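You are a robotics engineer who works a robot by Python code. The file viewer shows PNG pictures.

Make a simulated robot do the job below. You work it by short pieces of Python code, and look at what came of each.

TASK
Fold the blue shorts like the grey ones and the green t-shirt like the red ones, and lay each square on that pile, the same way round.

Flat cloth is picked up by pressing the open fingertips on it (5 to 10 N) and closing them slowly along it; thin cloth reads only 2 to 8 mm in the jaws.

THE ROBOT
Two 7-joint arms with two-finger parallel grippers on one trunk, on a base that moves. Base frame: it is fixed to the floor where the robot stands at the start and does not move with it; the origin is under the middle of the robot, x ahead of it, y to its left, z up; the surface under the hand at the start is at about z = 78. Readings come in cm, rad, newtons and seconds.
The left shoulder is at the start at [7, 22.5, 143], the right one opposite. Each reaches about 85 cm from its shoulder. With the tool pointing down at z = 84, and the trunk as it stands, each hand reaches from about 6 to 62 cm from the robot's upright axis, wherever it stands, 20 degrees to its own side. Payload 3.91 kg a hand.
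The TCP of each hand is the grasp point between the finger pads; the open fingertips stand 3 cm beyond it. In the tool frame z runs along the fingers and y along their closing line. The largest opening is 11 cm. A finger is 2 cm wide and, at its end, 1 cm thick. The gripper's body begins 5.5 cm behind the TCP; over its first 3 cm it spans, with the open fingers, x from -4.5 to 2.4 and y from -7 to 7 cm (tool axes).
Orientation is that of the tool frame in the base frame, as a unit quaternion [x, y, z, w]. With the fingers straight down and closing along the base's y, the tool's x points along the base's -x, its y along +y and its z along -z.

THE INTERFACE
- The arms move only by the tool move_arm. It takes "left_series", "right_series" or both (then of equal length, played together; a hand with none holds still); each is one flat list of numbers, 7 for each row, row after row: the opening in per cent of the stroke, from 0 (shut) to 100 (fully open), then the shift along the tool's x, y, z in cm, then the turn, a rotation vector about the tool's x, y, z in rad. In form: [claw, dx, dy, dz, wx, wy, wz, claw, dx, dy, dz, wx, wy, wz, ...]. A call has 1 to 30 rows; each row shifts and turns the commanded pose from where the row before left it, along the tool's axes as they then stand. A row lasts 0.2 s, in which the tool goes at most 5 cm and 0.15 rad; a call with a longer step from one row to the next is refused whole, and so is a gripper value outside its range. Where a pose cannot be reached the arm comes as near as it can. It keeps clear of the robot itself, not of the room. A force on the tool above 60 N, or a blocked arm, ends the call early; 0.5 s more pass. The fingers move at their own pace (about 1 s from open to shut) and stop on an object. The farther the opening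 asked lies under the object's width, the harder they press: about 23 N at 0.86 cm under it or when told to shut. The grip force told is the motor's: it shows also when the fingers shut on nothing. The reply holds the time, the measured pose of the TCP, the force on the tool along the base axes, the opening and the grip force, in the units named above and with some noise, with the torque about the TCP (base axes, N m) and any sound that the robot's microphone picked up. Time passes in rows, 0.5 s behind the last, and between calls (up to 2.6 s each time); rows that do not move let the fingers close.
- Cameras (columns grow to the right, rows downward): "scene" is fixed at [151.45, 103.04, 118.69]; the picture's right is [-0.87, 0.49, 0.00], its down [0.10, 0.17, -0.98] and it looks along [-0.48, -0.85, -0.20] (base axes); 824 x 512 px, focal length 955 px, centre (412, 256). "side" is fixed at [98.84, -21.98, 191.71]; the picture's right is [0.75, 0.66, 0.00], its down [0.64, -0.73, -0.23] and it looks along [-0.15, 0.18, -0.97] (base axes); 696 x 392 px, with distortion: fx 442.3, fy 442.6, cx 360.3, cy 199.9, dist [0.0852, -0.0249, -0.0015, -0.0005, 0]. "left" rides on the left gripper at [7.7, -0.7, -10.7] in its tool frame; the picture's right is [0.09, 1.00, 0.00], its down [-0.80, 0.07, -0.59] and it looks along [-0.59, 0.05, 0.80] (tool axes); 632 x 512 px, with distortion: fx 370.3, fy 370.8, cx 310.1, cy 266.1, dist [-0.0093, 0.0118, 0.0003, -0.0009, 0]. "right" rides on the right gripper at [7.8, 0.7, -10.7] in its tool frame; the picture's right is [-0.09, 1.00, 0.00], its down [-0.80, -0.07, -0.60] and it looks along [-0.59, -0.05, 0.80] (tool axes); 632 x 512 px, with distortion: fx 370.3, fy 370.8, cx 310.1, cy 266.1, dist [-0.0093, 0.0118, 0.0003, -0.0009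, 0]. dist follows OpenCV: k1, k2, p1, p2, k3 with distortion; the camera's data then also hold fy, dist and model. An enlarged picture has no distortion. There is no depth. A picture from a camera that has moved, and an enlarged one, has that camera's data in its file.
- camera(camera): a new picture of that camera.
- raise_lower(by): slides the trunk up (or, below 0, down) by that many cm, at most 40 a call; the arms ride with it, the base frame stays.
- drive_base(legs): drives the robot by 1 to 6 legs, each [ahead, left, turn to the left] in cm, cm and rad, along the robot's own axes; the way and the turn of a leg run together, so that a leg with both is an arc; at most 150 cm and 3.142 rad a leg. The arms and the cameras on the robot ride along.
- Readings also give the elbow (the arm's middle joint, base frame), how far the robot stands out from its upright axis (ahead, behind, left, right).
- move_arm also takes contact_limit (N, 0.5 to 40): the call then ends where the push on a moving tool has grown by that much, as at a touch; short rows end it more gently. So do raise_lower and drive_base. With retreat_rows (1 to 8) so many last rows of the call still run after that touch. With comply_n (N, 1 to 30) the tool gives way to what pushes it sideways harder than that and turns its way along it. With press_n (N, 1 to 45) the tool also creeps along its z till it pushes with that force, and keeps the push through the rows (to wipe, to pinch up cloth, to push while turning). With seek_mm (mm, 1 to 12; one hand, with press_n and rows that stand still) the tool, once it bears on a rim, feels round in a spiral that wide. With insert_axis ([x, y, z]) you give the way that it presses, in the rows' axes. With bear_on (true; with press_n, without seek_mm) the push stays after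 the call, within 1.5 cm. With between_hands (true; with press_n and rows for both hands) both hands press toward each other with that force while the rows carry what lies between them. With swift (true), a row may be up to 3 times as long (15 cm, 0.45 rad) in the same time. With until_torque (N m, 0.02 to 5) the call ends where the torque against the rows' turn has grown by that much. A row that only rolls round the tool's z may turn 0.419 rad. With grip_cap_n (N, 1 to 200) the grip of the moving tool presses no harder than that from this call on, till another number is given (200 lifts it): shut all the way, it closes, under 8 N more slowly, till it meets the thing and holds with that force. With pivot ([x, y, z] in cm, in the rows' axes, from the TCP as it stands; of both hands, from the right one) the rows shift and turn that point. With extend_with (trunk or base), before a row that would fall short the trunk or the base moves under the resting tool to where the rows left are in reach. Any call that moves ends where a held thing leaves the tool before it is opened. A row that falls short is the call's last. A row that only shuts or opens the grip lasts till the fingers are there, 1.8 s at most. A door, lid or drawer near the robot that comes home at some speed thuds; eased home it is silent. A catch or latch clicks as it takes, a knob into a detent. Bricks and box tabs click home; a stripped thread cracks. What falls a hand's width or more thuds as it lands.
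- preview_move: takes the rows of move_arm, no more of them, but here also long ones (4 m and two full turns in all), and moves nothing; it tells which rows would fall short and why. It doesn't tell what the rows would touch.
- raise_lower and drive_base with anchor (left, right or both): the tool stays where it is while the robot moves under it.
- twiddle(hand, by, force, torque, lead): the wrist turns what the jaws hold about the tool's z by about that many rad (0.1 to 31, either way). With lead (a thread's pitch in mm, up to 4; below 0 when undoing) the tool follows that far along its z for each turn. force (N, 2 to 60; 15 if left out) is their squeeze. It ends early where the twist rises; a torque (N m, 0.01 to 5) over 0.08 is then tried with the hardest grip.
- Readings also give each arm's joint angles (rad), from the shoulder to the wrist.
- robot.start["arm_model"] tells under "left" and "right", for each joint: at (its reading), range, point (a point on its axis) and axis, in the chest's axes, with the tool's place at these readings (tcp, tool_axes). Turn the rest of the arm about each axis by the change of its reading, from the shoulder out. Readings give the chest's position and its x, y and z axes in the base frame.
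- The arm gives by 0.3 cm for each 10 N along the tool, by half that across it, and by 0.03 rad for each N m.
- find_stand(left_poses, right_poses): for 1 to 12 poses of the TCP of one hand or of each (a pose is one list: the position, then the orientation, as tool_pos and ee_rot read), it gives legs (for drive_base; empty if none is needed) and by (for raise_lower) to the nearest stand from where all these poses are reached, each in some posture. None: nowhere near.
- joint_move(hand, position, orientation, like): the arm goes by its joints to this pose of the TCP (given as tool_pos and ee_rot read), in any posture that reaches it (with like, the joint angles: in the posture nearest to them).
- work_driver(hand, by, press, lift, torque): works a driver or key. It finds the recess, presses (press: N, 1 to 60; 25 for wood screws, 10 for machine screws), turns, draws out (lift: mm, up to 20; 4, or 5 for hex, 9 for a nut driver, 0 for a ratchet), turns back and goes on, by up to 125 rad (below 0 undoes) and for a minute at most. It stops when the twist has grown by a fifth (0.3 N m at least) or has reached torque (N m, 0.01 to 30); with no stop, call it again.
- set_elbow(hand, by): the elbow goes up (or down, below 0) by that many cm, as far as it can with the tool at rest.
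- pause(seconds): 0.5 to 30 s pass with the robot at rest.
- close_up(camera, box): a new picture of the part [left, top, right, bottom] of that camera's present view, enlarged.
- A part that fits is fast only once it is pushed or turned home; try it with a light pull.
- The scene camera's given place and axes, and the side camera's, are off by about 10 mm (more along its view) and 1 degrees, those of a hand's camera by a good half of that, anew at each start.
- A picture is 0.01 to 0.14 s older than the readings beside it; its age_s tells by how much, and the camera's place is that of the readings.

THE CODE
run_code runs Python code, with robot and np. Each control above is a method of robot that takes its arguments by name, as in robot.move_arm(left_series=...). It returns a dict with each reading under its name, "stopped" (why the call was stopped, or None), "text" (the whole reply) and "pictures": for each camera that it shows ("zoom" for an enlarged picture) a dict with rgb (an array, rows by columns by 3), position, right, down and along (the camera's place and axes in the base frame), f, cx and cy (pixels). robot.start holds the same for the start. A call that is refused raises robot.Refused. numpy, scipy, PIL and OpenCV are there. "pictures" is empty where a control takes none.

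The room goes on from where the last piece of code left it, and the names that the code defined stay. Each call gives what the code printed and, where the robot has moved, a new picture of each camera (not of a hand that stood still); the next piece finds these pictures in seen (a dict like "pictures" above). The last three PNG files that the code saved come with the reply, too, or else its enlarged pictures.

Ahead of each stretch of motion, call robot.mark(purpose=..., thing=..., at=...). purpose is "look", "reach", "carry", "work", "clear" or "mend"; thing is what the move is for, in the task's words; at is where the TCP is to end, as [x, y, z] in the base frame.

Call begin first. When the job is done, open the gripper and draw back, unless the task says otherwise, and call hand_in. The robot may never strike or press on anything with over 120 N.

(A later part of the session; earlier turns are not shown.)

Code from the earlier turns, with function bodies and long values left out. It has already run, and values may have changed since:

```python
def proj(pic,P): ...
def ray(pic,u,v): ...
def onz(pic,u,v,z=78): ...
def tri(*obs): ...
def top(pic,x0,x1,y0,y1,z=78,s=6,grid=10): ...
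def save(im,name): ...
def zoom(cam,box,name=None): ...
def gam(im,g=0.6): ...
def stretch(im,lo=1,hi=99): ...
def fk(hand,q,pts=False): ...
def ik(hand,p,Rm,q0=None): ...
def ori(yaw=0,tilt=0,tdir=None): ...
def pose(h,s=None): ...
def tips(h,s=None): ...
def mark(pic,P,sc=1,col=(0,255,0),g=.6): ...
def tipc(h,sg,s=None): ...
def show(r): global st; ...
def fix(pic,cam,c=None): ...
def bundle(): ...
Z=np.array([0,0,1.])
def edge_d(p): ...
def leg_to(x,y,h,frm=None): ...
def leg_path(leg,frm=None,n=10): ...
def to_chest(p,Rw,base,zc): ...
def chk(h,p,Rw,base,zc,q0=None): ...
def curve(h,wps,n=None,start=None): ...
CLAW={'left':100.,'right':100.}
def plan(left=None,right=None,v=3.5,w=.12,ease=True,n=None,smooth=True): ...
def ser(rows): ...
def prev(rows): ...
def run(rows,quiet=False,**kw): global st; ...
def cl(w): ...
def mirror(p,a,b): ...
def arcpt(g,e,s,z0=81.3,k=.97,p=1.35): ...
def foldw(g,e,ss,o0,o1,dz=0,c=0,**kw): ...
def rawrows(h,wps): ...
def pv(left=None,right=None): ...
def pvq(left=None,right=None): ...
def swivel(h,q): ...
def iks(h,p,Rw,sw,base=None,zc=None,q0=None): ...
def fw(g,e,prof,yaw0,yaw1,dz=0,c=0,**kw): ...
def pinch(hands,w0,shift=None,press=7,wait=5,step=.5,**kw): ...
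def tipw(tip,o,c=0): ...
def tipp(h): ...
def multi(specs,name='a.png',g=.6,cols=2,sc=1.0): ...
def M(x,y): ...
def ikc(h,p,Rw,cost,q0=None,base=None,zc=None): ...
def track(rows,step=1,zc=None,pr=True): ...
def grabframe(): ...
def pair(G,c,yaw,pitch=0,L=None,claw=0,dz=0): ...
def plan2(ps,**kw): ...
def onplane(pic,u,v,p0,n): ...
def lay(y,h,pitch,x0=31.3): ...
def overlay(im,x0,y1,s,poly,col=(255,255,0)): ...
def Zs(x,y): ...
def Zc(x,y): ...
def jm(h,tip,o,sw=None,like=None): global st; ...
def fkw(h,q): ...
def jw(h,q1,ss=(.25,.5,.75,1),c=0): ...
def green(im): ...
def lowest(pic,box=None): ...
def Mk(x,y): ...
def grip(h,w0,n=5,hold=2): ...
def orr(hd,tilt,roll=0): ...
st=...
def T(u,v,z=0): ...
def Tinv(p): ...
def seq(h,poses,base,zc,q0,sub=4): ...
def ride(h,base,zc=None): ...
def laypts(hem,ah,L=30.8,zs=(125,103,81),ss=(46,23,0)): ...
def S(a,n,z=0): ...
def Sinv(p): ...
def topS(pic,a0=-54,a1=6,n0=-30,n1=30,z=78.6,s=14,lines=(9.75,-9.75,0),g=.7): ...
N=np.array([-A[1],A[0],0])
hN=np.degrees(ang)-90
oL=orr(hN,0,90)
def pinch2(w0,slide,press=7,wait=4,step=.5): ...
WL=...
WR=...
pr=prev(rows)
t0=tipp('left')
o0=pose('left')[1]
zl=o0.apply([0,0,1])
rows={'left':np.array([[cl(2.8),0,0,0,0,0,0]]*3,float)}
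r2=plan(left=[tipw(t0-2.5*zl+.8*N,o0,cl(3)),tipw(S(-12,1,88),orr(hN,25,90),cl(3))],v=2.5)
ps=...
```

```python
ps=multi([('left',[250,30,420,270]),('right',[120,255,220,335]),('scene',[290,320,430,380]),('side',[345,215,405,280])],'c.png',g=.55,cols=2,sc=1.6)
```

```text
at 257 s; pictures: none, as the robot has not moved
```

View /workdir/runs/start0/c.png

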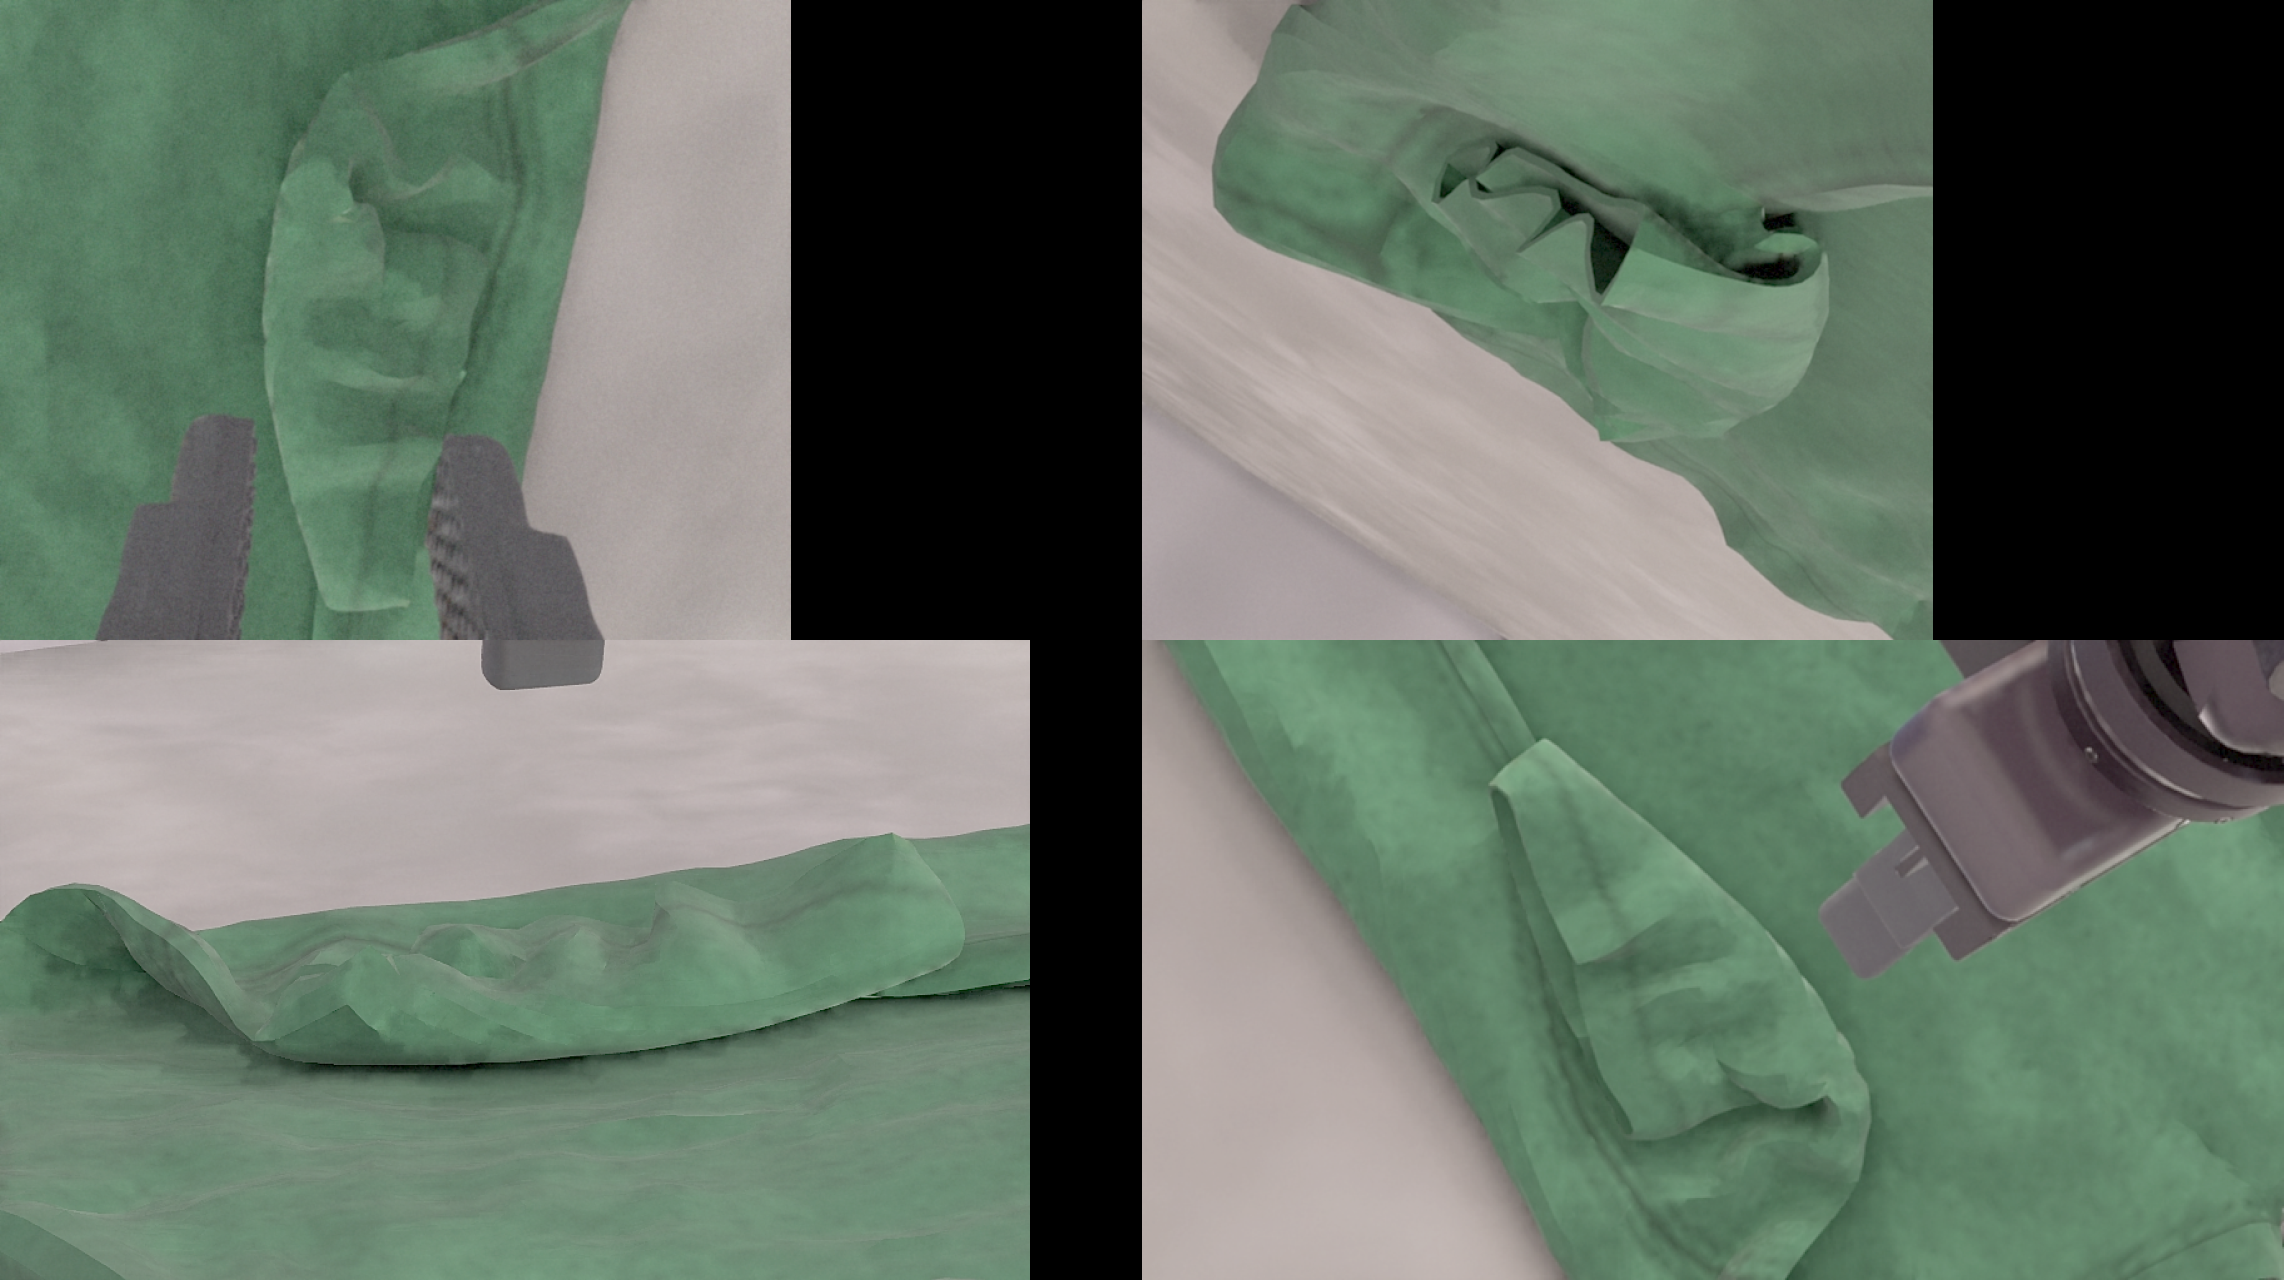

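```python
def TS(*pts):
    p,e=tri(*[M(*x) for x in pts]);return np.r_[Sinv(p),p[2]],np.round(e,2)
for n,pts in dict(outer=[(510,186),(1632,1135)],inner=[(408,603),(1492,787),(893,834)],ridge=[(440,447),(1577,962),(660,885)],ridge2=[(464,374),(1585,1035)],knob=[(350,185),(1828,1098)],inner2=[(1492,787),(893,834)],ridge3=[(1577,962),(660,885)]).items(): print(n,*TS(*pts))
save(np.hstack([topS(ps[0],-24,-4,-12,2,s=40,z=80,g=.55),topS(ps[3],-24,-4,-12,2,s=40,z=80,g=.55)]),'a.png')
```

```text
outer [-10.78  -7.26  79.14] [1.01 1.01]
inner [-20.69  -5.41  81.16] [0.23 0.35 0.3 ]
ridge [-16.03  -5.91  80.46] [0.08 0.12 0.11]
ridge2 [-14.46  -6.74  79.59] [0.09 0.09]
knob [-9.64 -2.42 80.25] [0.21 0.21]
inner2 [-20.73  -5.51  81.3 ] [0.29 0.29]
ridge3 [-16.04  -5.96  80.5 ] [0.1 0.1]
at 257 s; pictures: a.png
```

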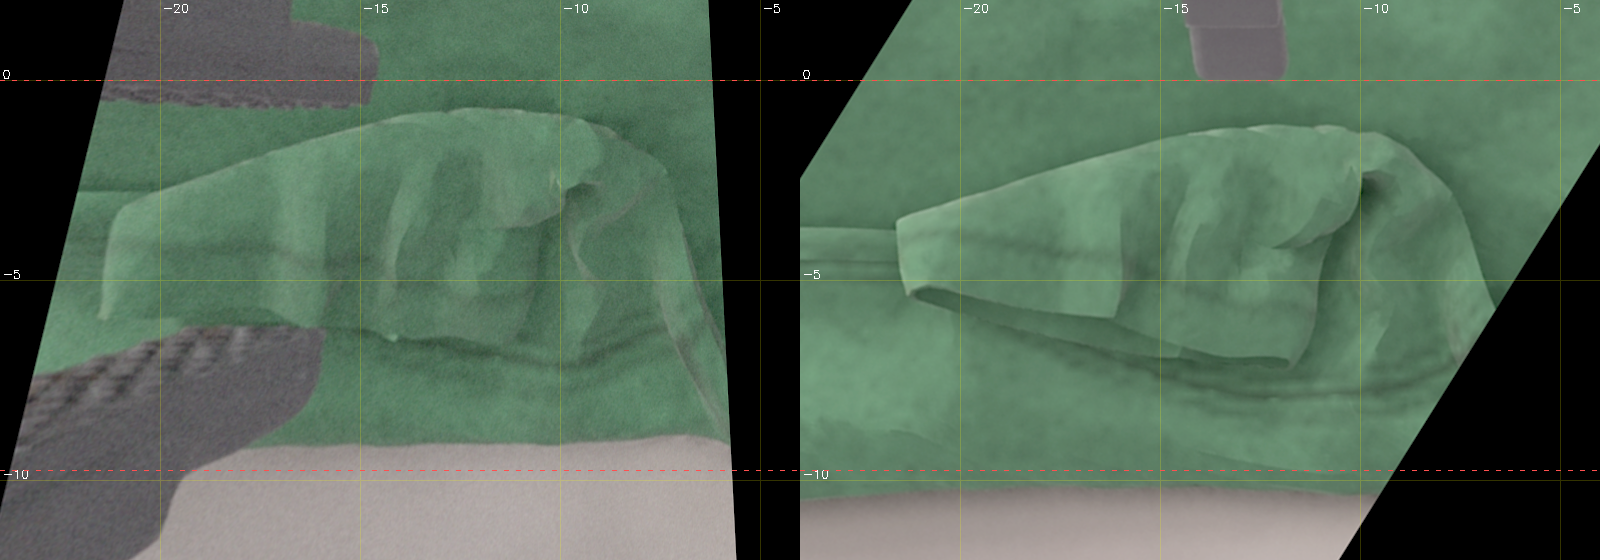

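```python
base=st['robot x, y, heading']
for zc in(140,144):
    print(zc)
    P=[pose('left')]+[tipw(S(a,n,z),orr(hN-10,t,0))[:2] for a,n,z,t in[(-14.8,-5.6,84,-5),(-14.8,-5.6,79.2,-8),(-15,-5,85,8),(-15.3,-4,91,28),(-16,0,87.5,42),(-16.3,3,82,46)]]
    print(seq('left',P,base,zc,st['left_joint angles']))
zc=144
for base in[st['robot x, y, heading'],(78,46,np.radians(-99))]:
    print('near',base)
    P=[tipw(S(a,n,z),orr(hN,t,90))[:2] for a,n,z,t in[(-13,22,86,10),(-13,22,78.3,0),(-13,17,87,-5),(-13,9,91,-15),(-13,0,86,-28),(-13,-3,81,-35)]]
    print(seq('left',P,base,zc,[-.5,.4,.3,2,-.8,-1,-1]))
    P=[tipw(S(a,n,z),orr(hN,t,-90))[:2] for a,n,z,t in[(-47,14,86,10),(-47,14,78.3,0),(-47,10,83,-18),(-47,6,81,-35)]]
    print(seq('right',P,base,zc,[-.3,.4,-.6,1.8,.3,-1.2,-.5]))
```

```text
140
[[ -0.46   0.07   0.15   1.96  -0.44  -1.03  -1.35   0.    -4.76  24.87 112.34]
 [  0.12   0.    -0.13   1.38   0.36  -1.58  -0.54   0.    12.35  22.38 110.49]
 [  0.19  -0.03  -0.11   1.14   0.34  -1.47  -0.53   0.    14.5   21.52 111.01]
 [ -0.07  -0.1   -0.     1.6    0.34  -1.4   -0.66   0.     6.83  19.5  110.12]
 [ -0.29  -0.38   0.28   1.95  -0.15  -1.18  -0.6    0.     0.47  11.89 112.62]
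 [ -0.49  -0.38   0.43   1.91  -0.6   -0.71  -0.36   0.    -4.77  12.15 114.26]
 [ -0.52  -0.35   0.48   1.72  -0.64  -0.45  -0.42   0.    -5.75  13.06 114.37]]
144
[[ -0.45   0.08   0.11   1.83  -0.34  -0.93  -1.42   0.    -4.32  25.18 116.19]
 [  0.16  -0.06  -0.09   1.21   0.5   -1.45  -0.7    0.    13.48  20.65 114.79]
 [  0.26  -0.09  -0.04   0.94   0.44  -1.32  -0.66   0.    16.47  19.89 115.71]
 [ -0.03  -0.17   0.07   1.47   0.38  -1.27  -0.76   0.     7.74  17.73 114.37]
 [ -0.28  -0.38   0.32   1.83  -0.16  -1.08  -0.62   0.     0.93  11.96 116.49]
 [ -0.44  -0.38   0.47   1.76  -0.57  -0.63  -0.44   0.    -3.52  12.21 117.72]
 [ -0.45  -0.33   0.52   1.55  -0.62  -0.38  -0.5    0.    -4.    13.66 117.39]]
near [77.53, 37.6, -1.724]
[[ -0.95   0.44   0.01   2.06  -0.33  -0.87  -1.05   0.   -14.23  35.23 126.58]
 [ -0.68   0.36  -0.07   1.74  -0.42  -0.97  -1.06   0.    -9.43  33.1  120.97]
 [ -0.55   0.     0.24   1.93  -0.82  -1.43  -1.1    0.    -7.38  23.17 117.48]
 [ -0.18  -0.16   0.3    1.77  -0.76  -1.87  -1.25   0.     3.37  18.48 114.43]
 [  0.29   0.     0.13   1.02  -0.59  -1.84  -1.2    0.    17.35  22.79 115.9 ]
 [  0.76  -0.01  -0.08   0.12  -0.    -1.48  -1.65   0.5   28.91  22.08 123.74]]
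[[ -0.24   0.58  -1.06   1.93   0.36  -1.24  -0.63   0.     1.55  37.35 118.45]
 [ -0.35   0.3   -0.69   1.62  -0.01  -1.17  -0.69   0.    -1.62  30.2  116.22]
 [ -0.28  -0.06  -0.24   1.57  -0.26  -1.61  -0.94   0.     0.39  20.23 114.74]
 [  0.08  -0.18  -0.03   1.07  -0.25  -1.76  -1.08   0.    11.    17.05 114.78]]
near (78, 46, np.float64(-1.7278759594743862))
[[ -0.66   0.33   0.09   1.94  -0.61  -1.01  -0.98   0.    -9.07  32.37 120.4 ]
 [ -0.43   0.31  -0.02   1.59  -0.58  -1.07  -1.03   0.    -3.46  31.55 117.21]
 [ -0.27  -0.02   0.29   1.73  -0.88  -1.54  -1.1    0.     0.71  22.63 114.57]
 [  0.1   -0.09   0.31   1.48  -0.79  -1.88  -1.19   0.    11.64  20.5  114.44]
 [  0.72   0.06  -0.03   0.39  -0.39  -1.6   -1.34   0.    28.03  24.34 122.9 ]
 [  0.83   0.01  -0.07   0.12  -0.    -1.39  -1.67   5.1   30.28  22.58 125.36]]
[[ -0.2    0.38  -0.8    1.8    0.12  -1.29  -0.69   0.     2.55  32.19 115.91]
 [ -0.18   0.15  -0.57   1.46  -0.08  -1.22  -0.78   0.     3.07  25.86 114.4 ]
 [ -0.01  -0.12  -0.2    1.31  -0.25  -1.62  -0.97   0.     8.41  18.54 114.28]
 [  0.46  -0.18  -0.     0.56  -0.2   -1.63  -1.11   0.    21.74  17.09 118.56]]
at 257 s; pictures: none, as the robot has not moved
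```

```python
gC=S(-14.8,-5.6,79.2);oC=orr(hN-10,-8,0)
robot.mark(purpose='mend',thing='turned-back cuff of the green t-shirt',at=[float(x) for x in gC+3*Z])
r=robot.raise_lower(by=10.5,anchor='both');show(r);print(st['left_joint angles'])
rows=plan(left=[tipw(S(-14,-4.3,85),orr(hN-8,0,20),cl(4.3)),tipw(gC+2.6*Z,oC,cl(4.6))],v=3,w=.14)
pr=prev(rows);track(rows,2)
if 'every row' in pr['text']: r=run(rows)
print(st['left_joint angles'])
ps=multi([('left',[170,60,460,300]),('right',[100,240,240,350]),('scene',[290,300,440,400]),('side',[325,195,425,295])],'c.png',g=.55,cols=2,sc=1.3)
save(topS(ps[0],-24,-4,-12,2,s=40,z=80,g=.55),'a.png')
```

```text
t 259.3 stopped None base [77.53, 37.61, -1.724] chest z 143.47
  left [96.33 -4.21 90.6 ] z [-0.12 -0.41 -0.91] y [-0.25 -0.87  0.42] F [-3.1  0.1 -2.7] w 2.85 g 0.1 elb [104.8, 37.9, 116.1]
  right [59.18 -1.96 83.52] z [ 0.53 -0.25 -0.81] y [-0.4   0.77 -0.5 ] F [-0.6 -1.  -2.7] w 0.37 g 4.5 elb [35.6, 26.4, 121.3]
  >> stops so far: 2
[-0.466, 0.141, 0.093, 1.862, -0.367, -0.927, -1.332]
rows 13 | every row is in reach
left q4 [1.84 1.79 1.71 1.6  1.47 1.29 1.1 ] 
  q5 [-0.33 -0.18 -0.03  0.09  0.19  0.31  0.38] 
  q6 [-0.98 -1.12 -1.25 -1.35 -1.42 -1.46 -1.44] 
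  q7 [-1.31 -1.21 -1.09 -0.97 -0.85 -0.7  -0.58] 
  elbF [-4. -1.  2.  5.  8. 12. 15.] elbL [26. 25. 24. 23. 22. 22. 21.] err 0.0 min elbow z 113.4
t 262.4 stopped None base [77.53, 37.61, -1.724] chest z 143.45
  left [ 91.09 -11.22  84.81] z [ 0.06  0.13 -0.99] y [ 0.9  -0.44 -0.  ] F [ 0.6  0.6 -0.3] w 4.46 g 0.0 elb [96.4, 20.1, 114.3]
  right [59.13 -1.94 83.59] z [ 0.53 -0.25 -0.81] y [-0.4   0.77 -0.5 ] F [-1.   0.2 -3.2] w 0.37 g 4.5 elb [35.4, 26.5, 121.3]
  >> left joints allow a turn about the tool's z of: [5.236, -1.047] | stops so far: 2
[0.18, -0.031, -0.103, 1.145, 0.368, -1.457, -0.559]
at 262 s; pictures: scene, left, side, c.png, a.png
```

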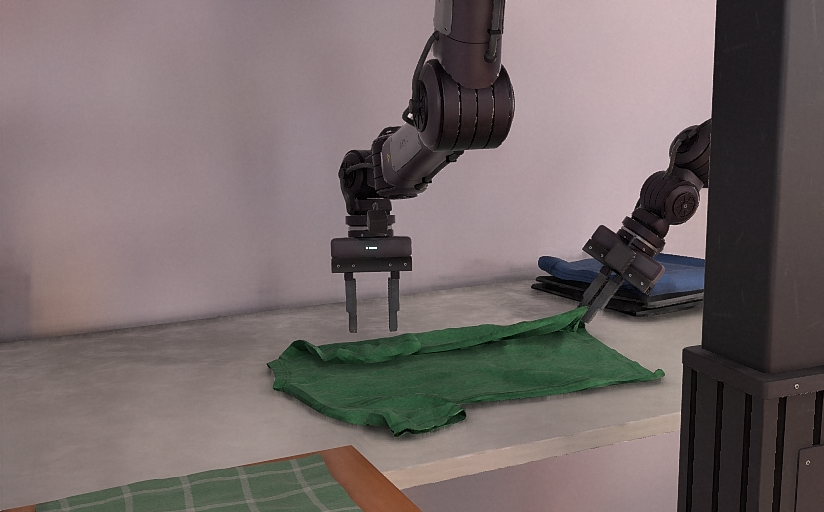

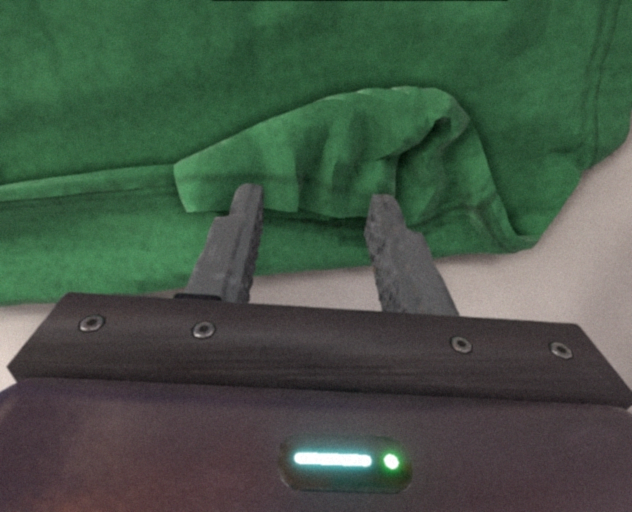

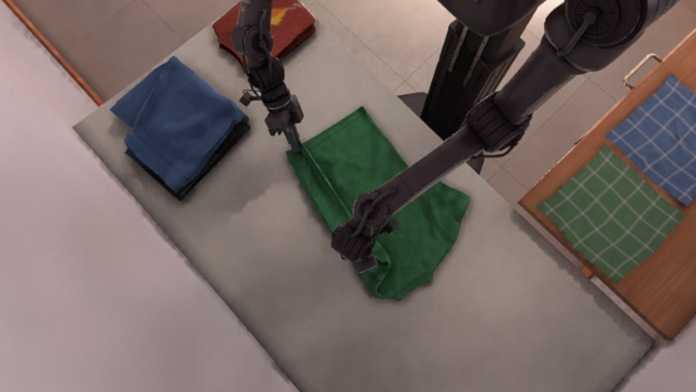

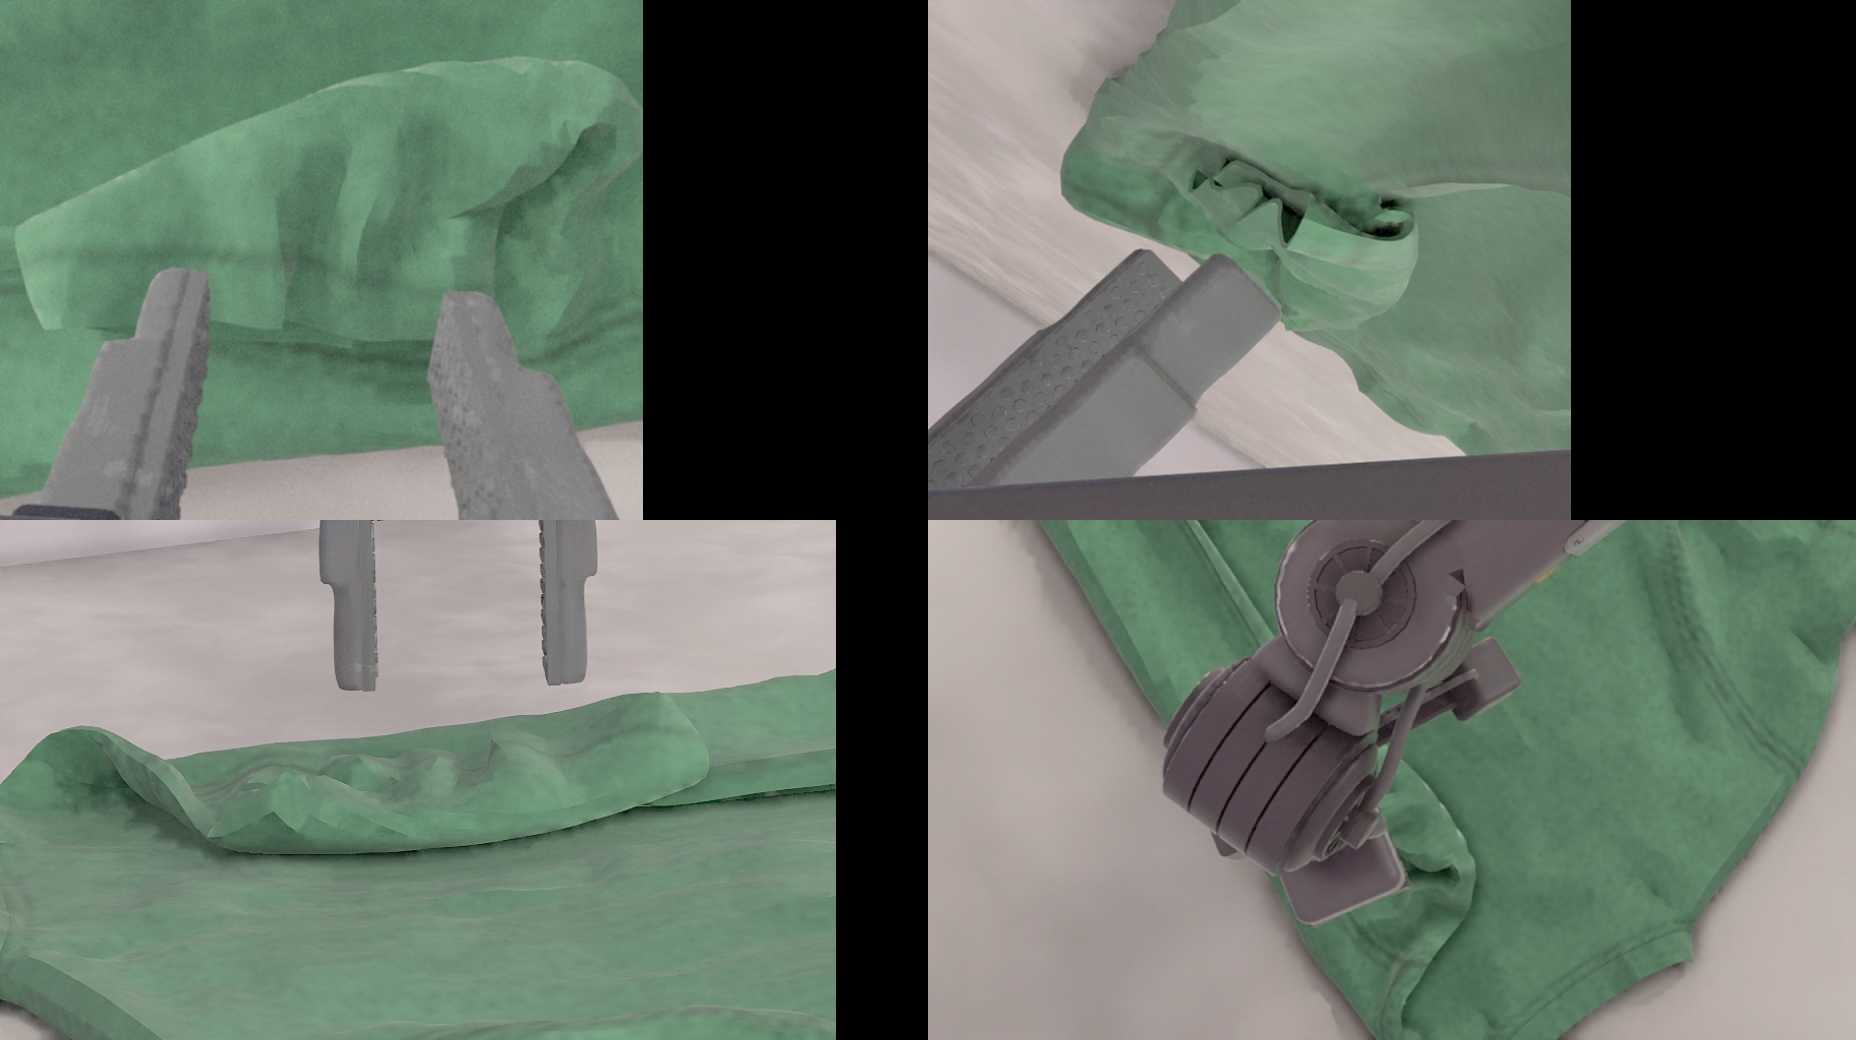

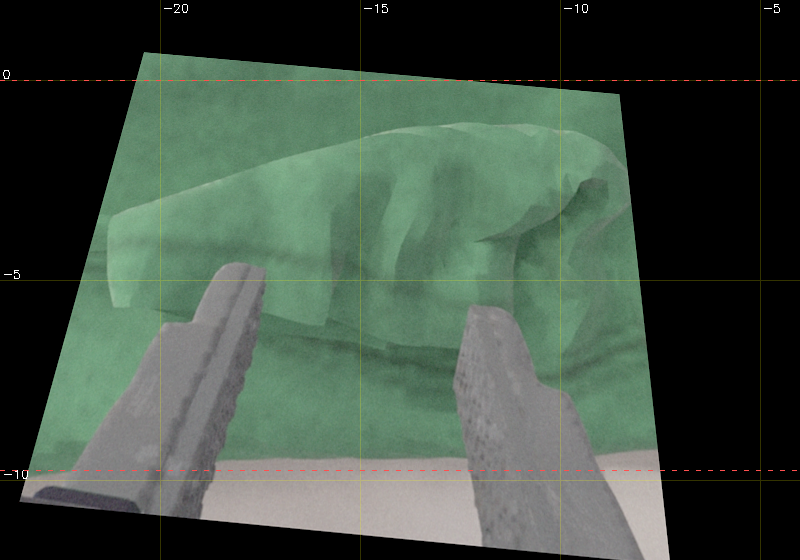

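```python
r=run(plan(left=[tipw(S(-14.6,-5.6,79.05),oC,cl(4.6))],v=1.3,ease=False),quiet=True)
r=grip('left',4.6,n=8,hold=2)
print(Sinv(tipp('left')),tipp('left'))
ps=multi([('left',[170,60,460,300]),('right',[100,220,240,330]),('scene',[290,300,440,400])],'c.png',g=.55,cols=2,sc=1.3)
```

```text
t 268.0 stopped None base [77.53, 37.61, -1.724] chest z 143.45
  left [ 91.39 -11.42  82.11] z [ 0.06  0.12 -0.99] y [ 0.9  -0.44  0.  ] F [-1.1  1.8 -1.1] w 0.43 g 23.1 elb [95.8, 19.2, 114.6]
  right [59.13 -1.95 83.59] z [ 0.53 -0.25 -0.81] y [-0.4   0.77 -0.5 ] F [-1.   0.3 -3.2] w 0.37 g 4.2 elb [35.5, 26.5, 121.3]
  >> left joints allow a turn about the tool's z of: [5.236, -0.698] | stops so far: 2
[-14.52  -5.65] [ 91.58 -11.05  79.14]
at 268 s; pictures: scene, left, side, c.png
```

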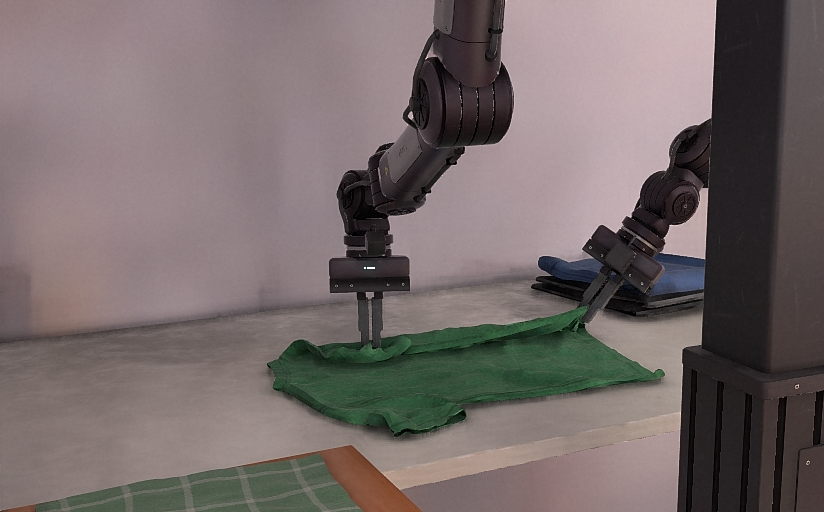

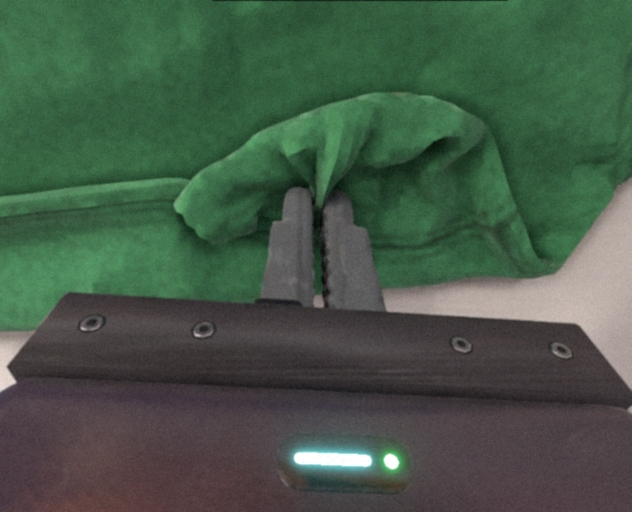

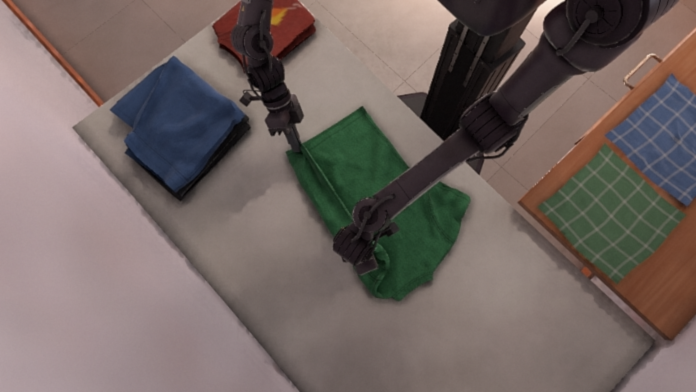

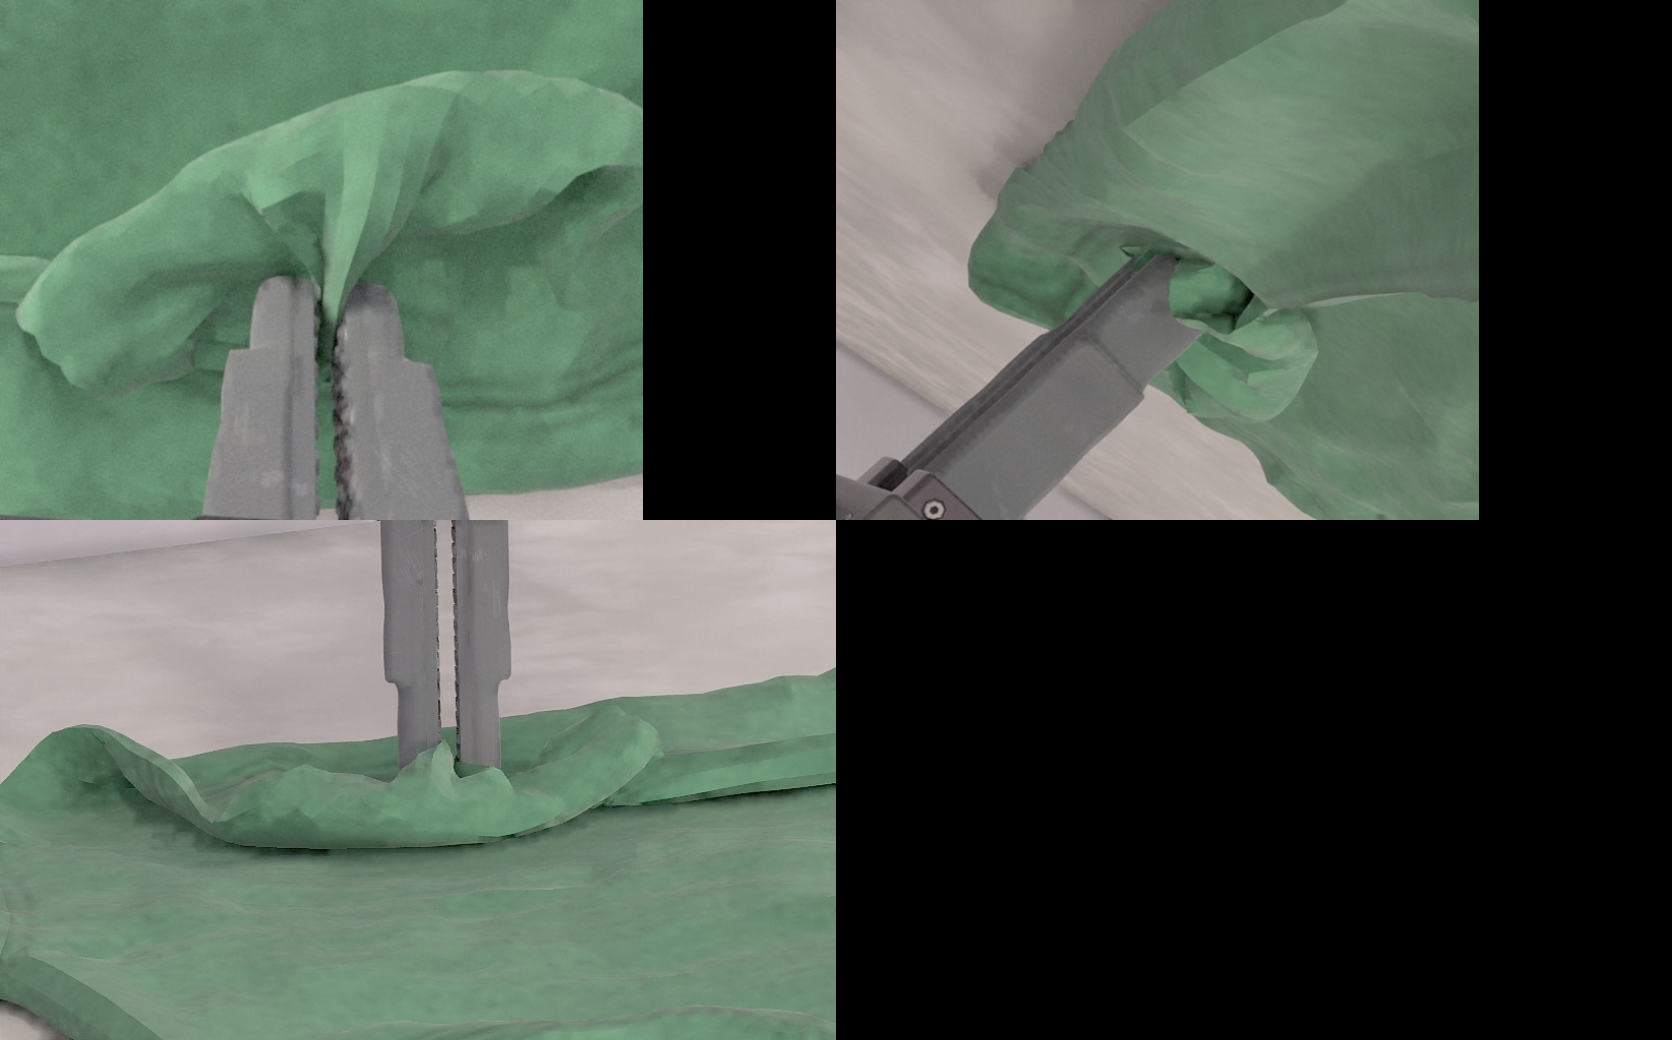

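```python
W=[tipw(S(a,n,z),orr(hN-10+d,t,0)) for a,n,z,t,d in[(-14.6,-5,84,8,0),(-15,-3.4,90,30,3)]]
rows=plan(left=W,v=2.2,w=.12);pr=prev(rows);track(rows,2)
if 'every row' in pr['text']: r=run(rows)
print(st['left_joint angles'])
ps=multi([('left',None),('right',[40,200,300,420]),('scene',[250,250,470,400]),('side',[300,190,450,310])],'c.png',g=.55,cols=2,sc=1.2)
```

```text
rows 7 | every row is in reach
left q4 [1.11 1.46 1.71 1.84] 
  q5 [ 0.32  0.38  0.17 -0.19] 
  q6 [-1.35 -1.26 -1.12 -1.  ] 
  q7 [-0.57 -0.78 -0.82 -0.55] 
  elbF [14.  8.  3. -0.] elbL [21. 17. 12. 12.] err 0.0 min elbow z 113.9
t 270.7 stopped None base [77.53, 37.61, -1.724] chest z 143.47
  left [92.42 -7.33 92.58] z [-0.2  -0.46 -0.86] y [ 0.92 -0.39 -0.01] F [ 0.1 -1.1 -3.6] w 0.43 g 23.2 elb [98.51, 36.8, 115.0]
  right [59.14 -1.96 83.6 ] z [ 0.53 -0.25 -0.81] y [-0.4   0.77 -0.5 ] F [-0.5  0.7 -2. ] w 0.37 g 4.5 elb [35.5, 26.4, 121.3]
  >> left joints allow a turn about the tool's z of: [4.363, -0.175] | stops so far: 2
[-0.386, -0.068, 0.159, 1.852, -0.36, -0.941, -0.073]
at 271 s; pictures: scene, left, side, c.png
```

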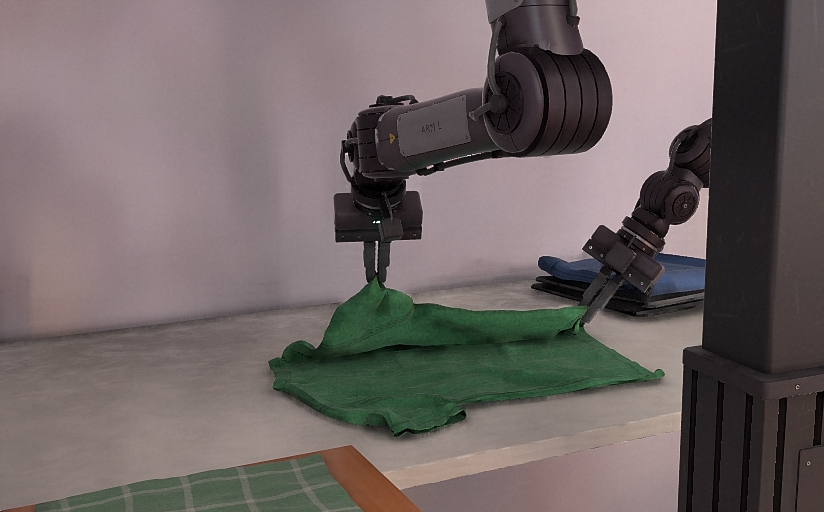

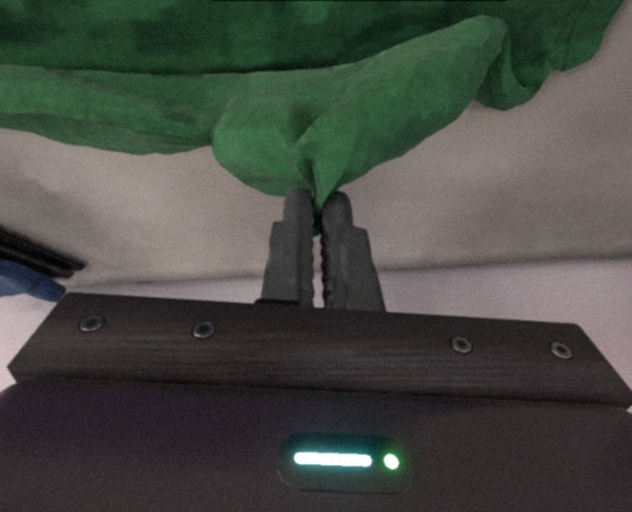

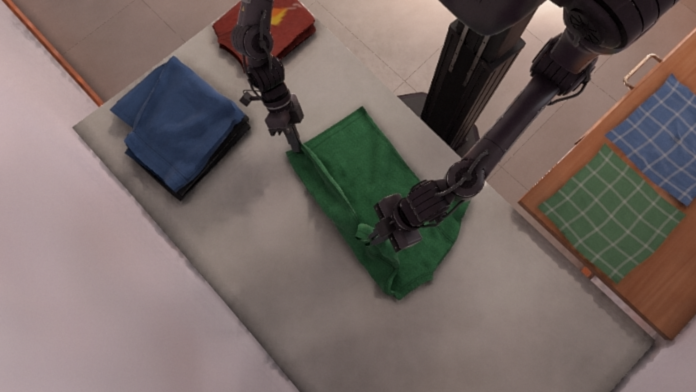

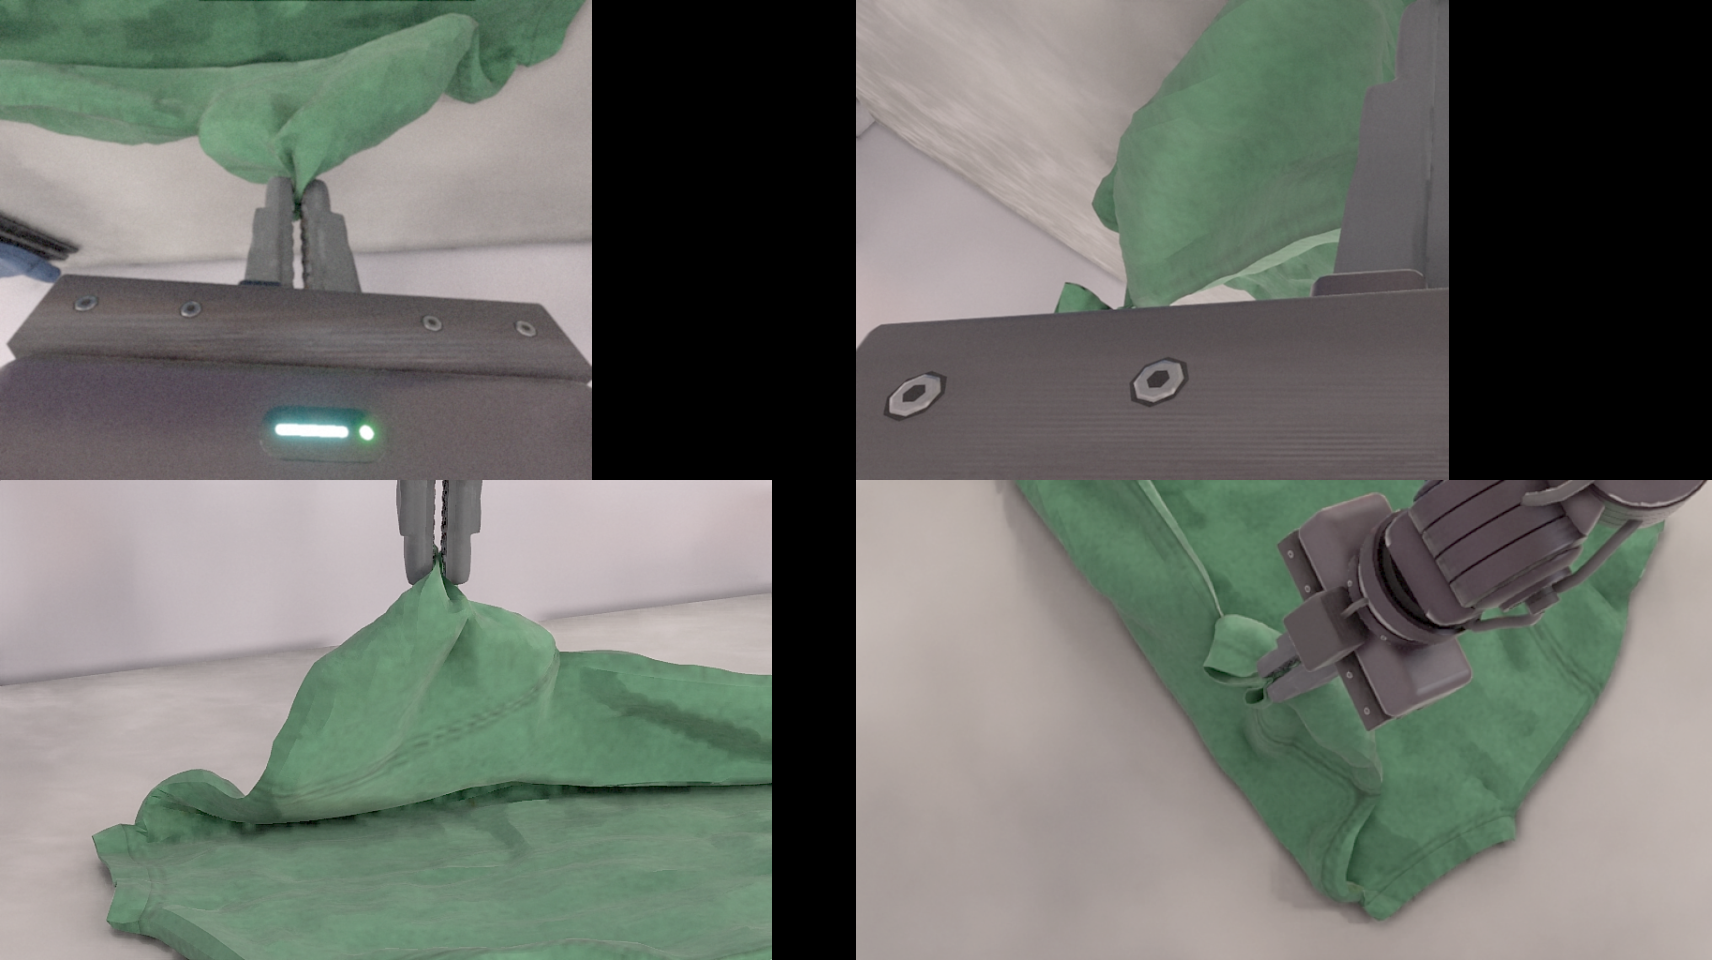

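```python
save(topS(ps[3],-30,3,-14,10,s=30,z=79.5),'a.png')
for n,pts in dict(kink=[(478,25),(252,798),(1378,785)],armpit=[(205,125),(557,652),(1220,617)],collar=[(93,836),(1380,918)]).items(): print(n,*TS(*pts))
```

```text
kink [-6.79 -0.81 81.6 ] [0.29 0.39 0.52]
armpit [-20.37  -3.7   85.73] [0.44 0.21 0.38]
collar [-0.31 -4.77 79.09] [0.12 0.12]
at 271 s; pictures: a.png
```

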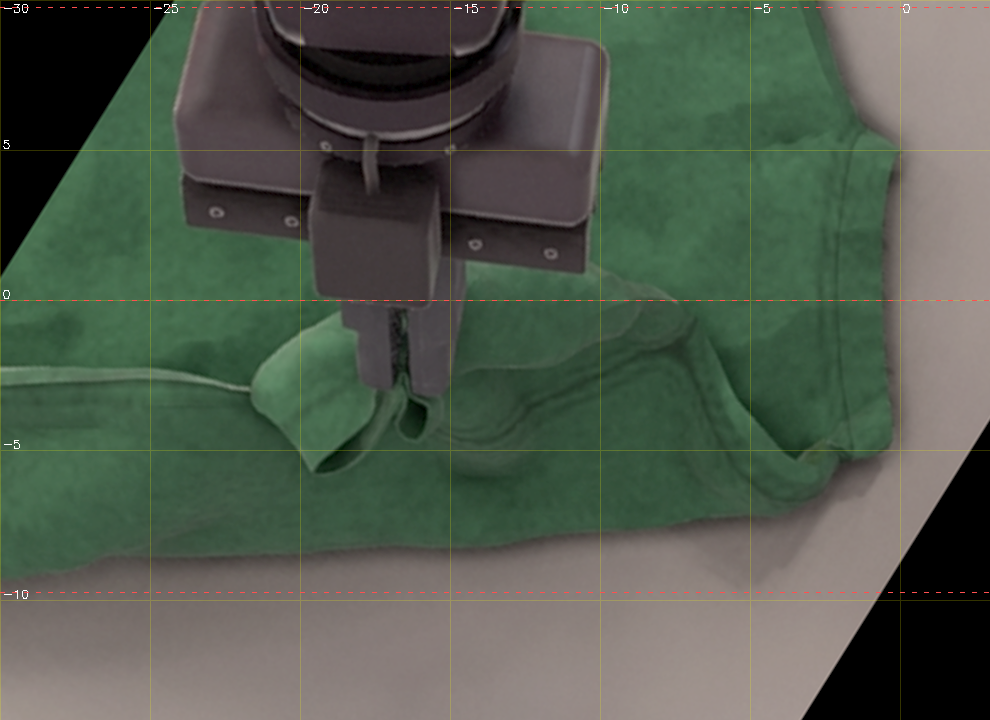

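```python
W=[tipw(S(a,n,z),orr(hN+d,t,0)) for a,n,z,t,d in[(-15,-5.8,91.3,58,-4),(-15,-8,92.2,84,0)]]
rows=plan(left=W,v=2.2,w=.13);pr=prev(rows);res=track(rows,2)
if 'every row' in pr['text']: r=run(rows)
print(st['left_joint angles'])
ps=multi([('left',None),('right',[40,200,300,420]),('scene',[250,250,470,400]),('side',[300,190,450,310])],'c.png',g=.55,cols=2,sc=1.2)
save(topS(ps[3],-30,3,-14,10,s=30,z=79.5),'a.png')
```

```text
rows 9 | every row is in reach
left q4 [1.84 1.8  1.71 1.55 1.4 ] 
  q5 [-0.35 -0.36 -0.38 -0.39 -0.41] 
  q6 [-0.86 -0.53 -0.19  0.15  0.41] 
  q7 [-0.08 -0.12 -0.15 -0.2  -0.23] 
  elbF [-3. -5. -5. -4. -2.] elbL [21. 20. 19. 19. 20.] err 0.0 min elbow z 115.0
t 273.4 stopped None base [77.53, 37.61, -1.724] chest z 143.45
  left [ 91.24 -10.34  92.56] z [-0.28 -0.95 -0.11] y [ 0.96 -0.28  0.01] F [ 0.2  0.9 -4.9] w 0.43 g 23.1 elb [97.3, 37.1, 115.1]
  right [59.14 -1.96 83.6 ] z [ 0.53 -0.25 -0.81] y [-0.4   0.77 -0.5 ] F [-0.7  0.5 -2. ] w 0.37 g 4.4 elb [35.5, 26.4, 121.3]
  >> left joints allow a turn about the tool's z of: [3.84, -0.349] | stops so far: 2
[-0.393, -0.113, 0.222, 1.419, -0.405, 0.405, -0.234]
at 274 s; pictures: scene, left, side, c.png, a.png
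```

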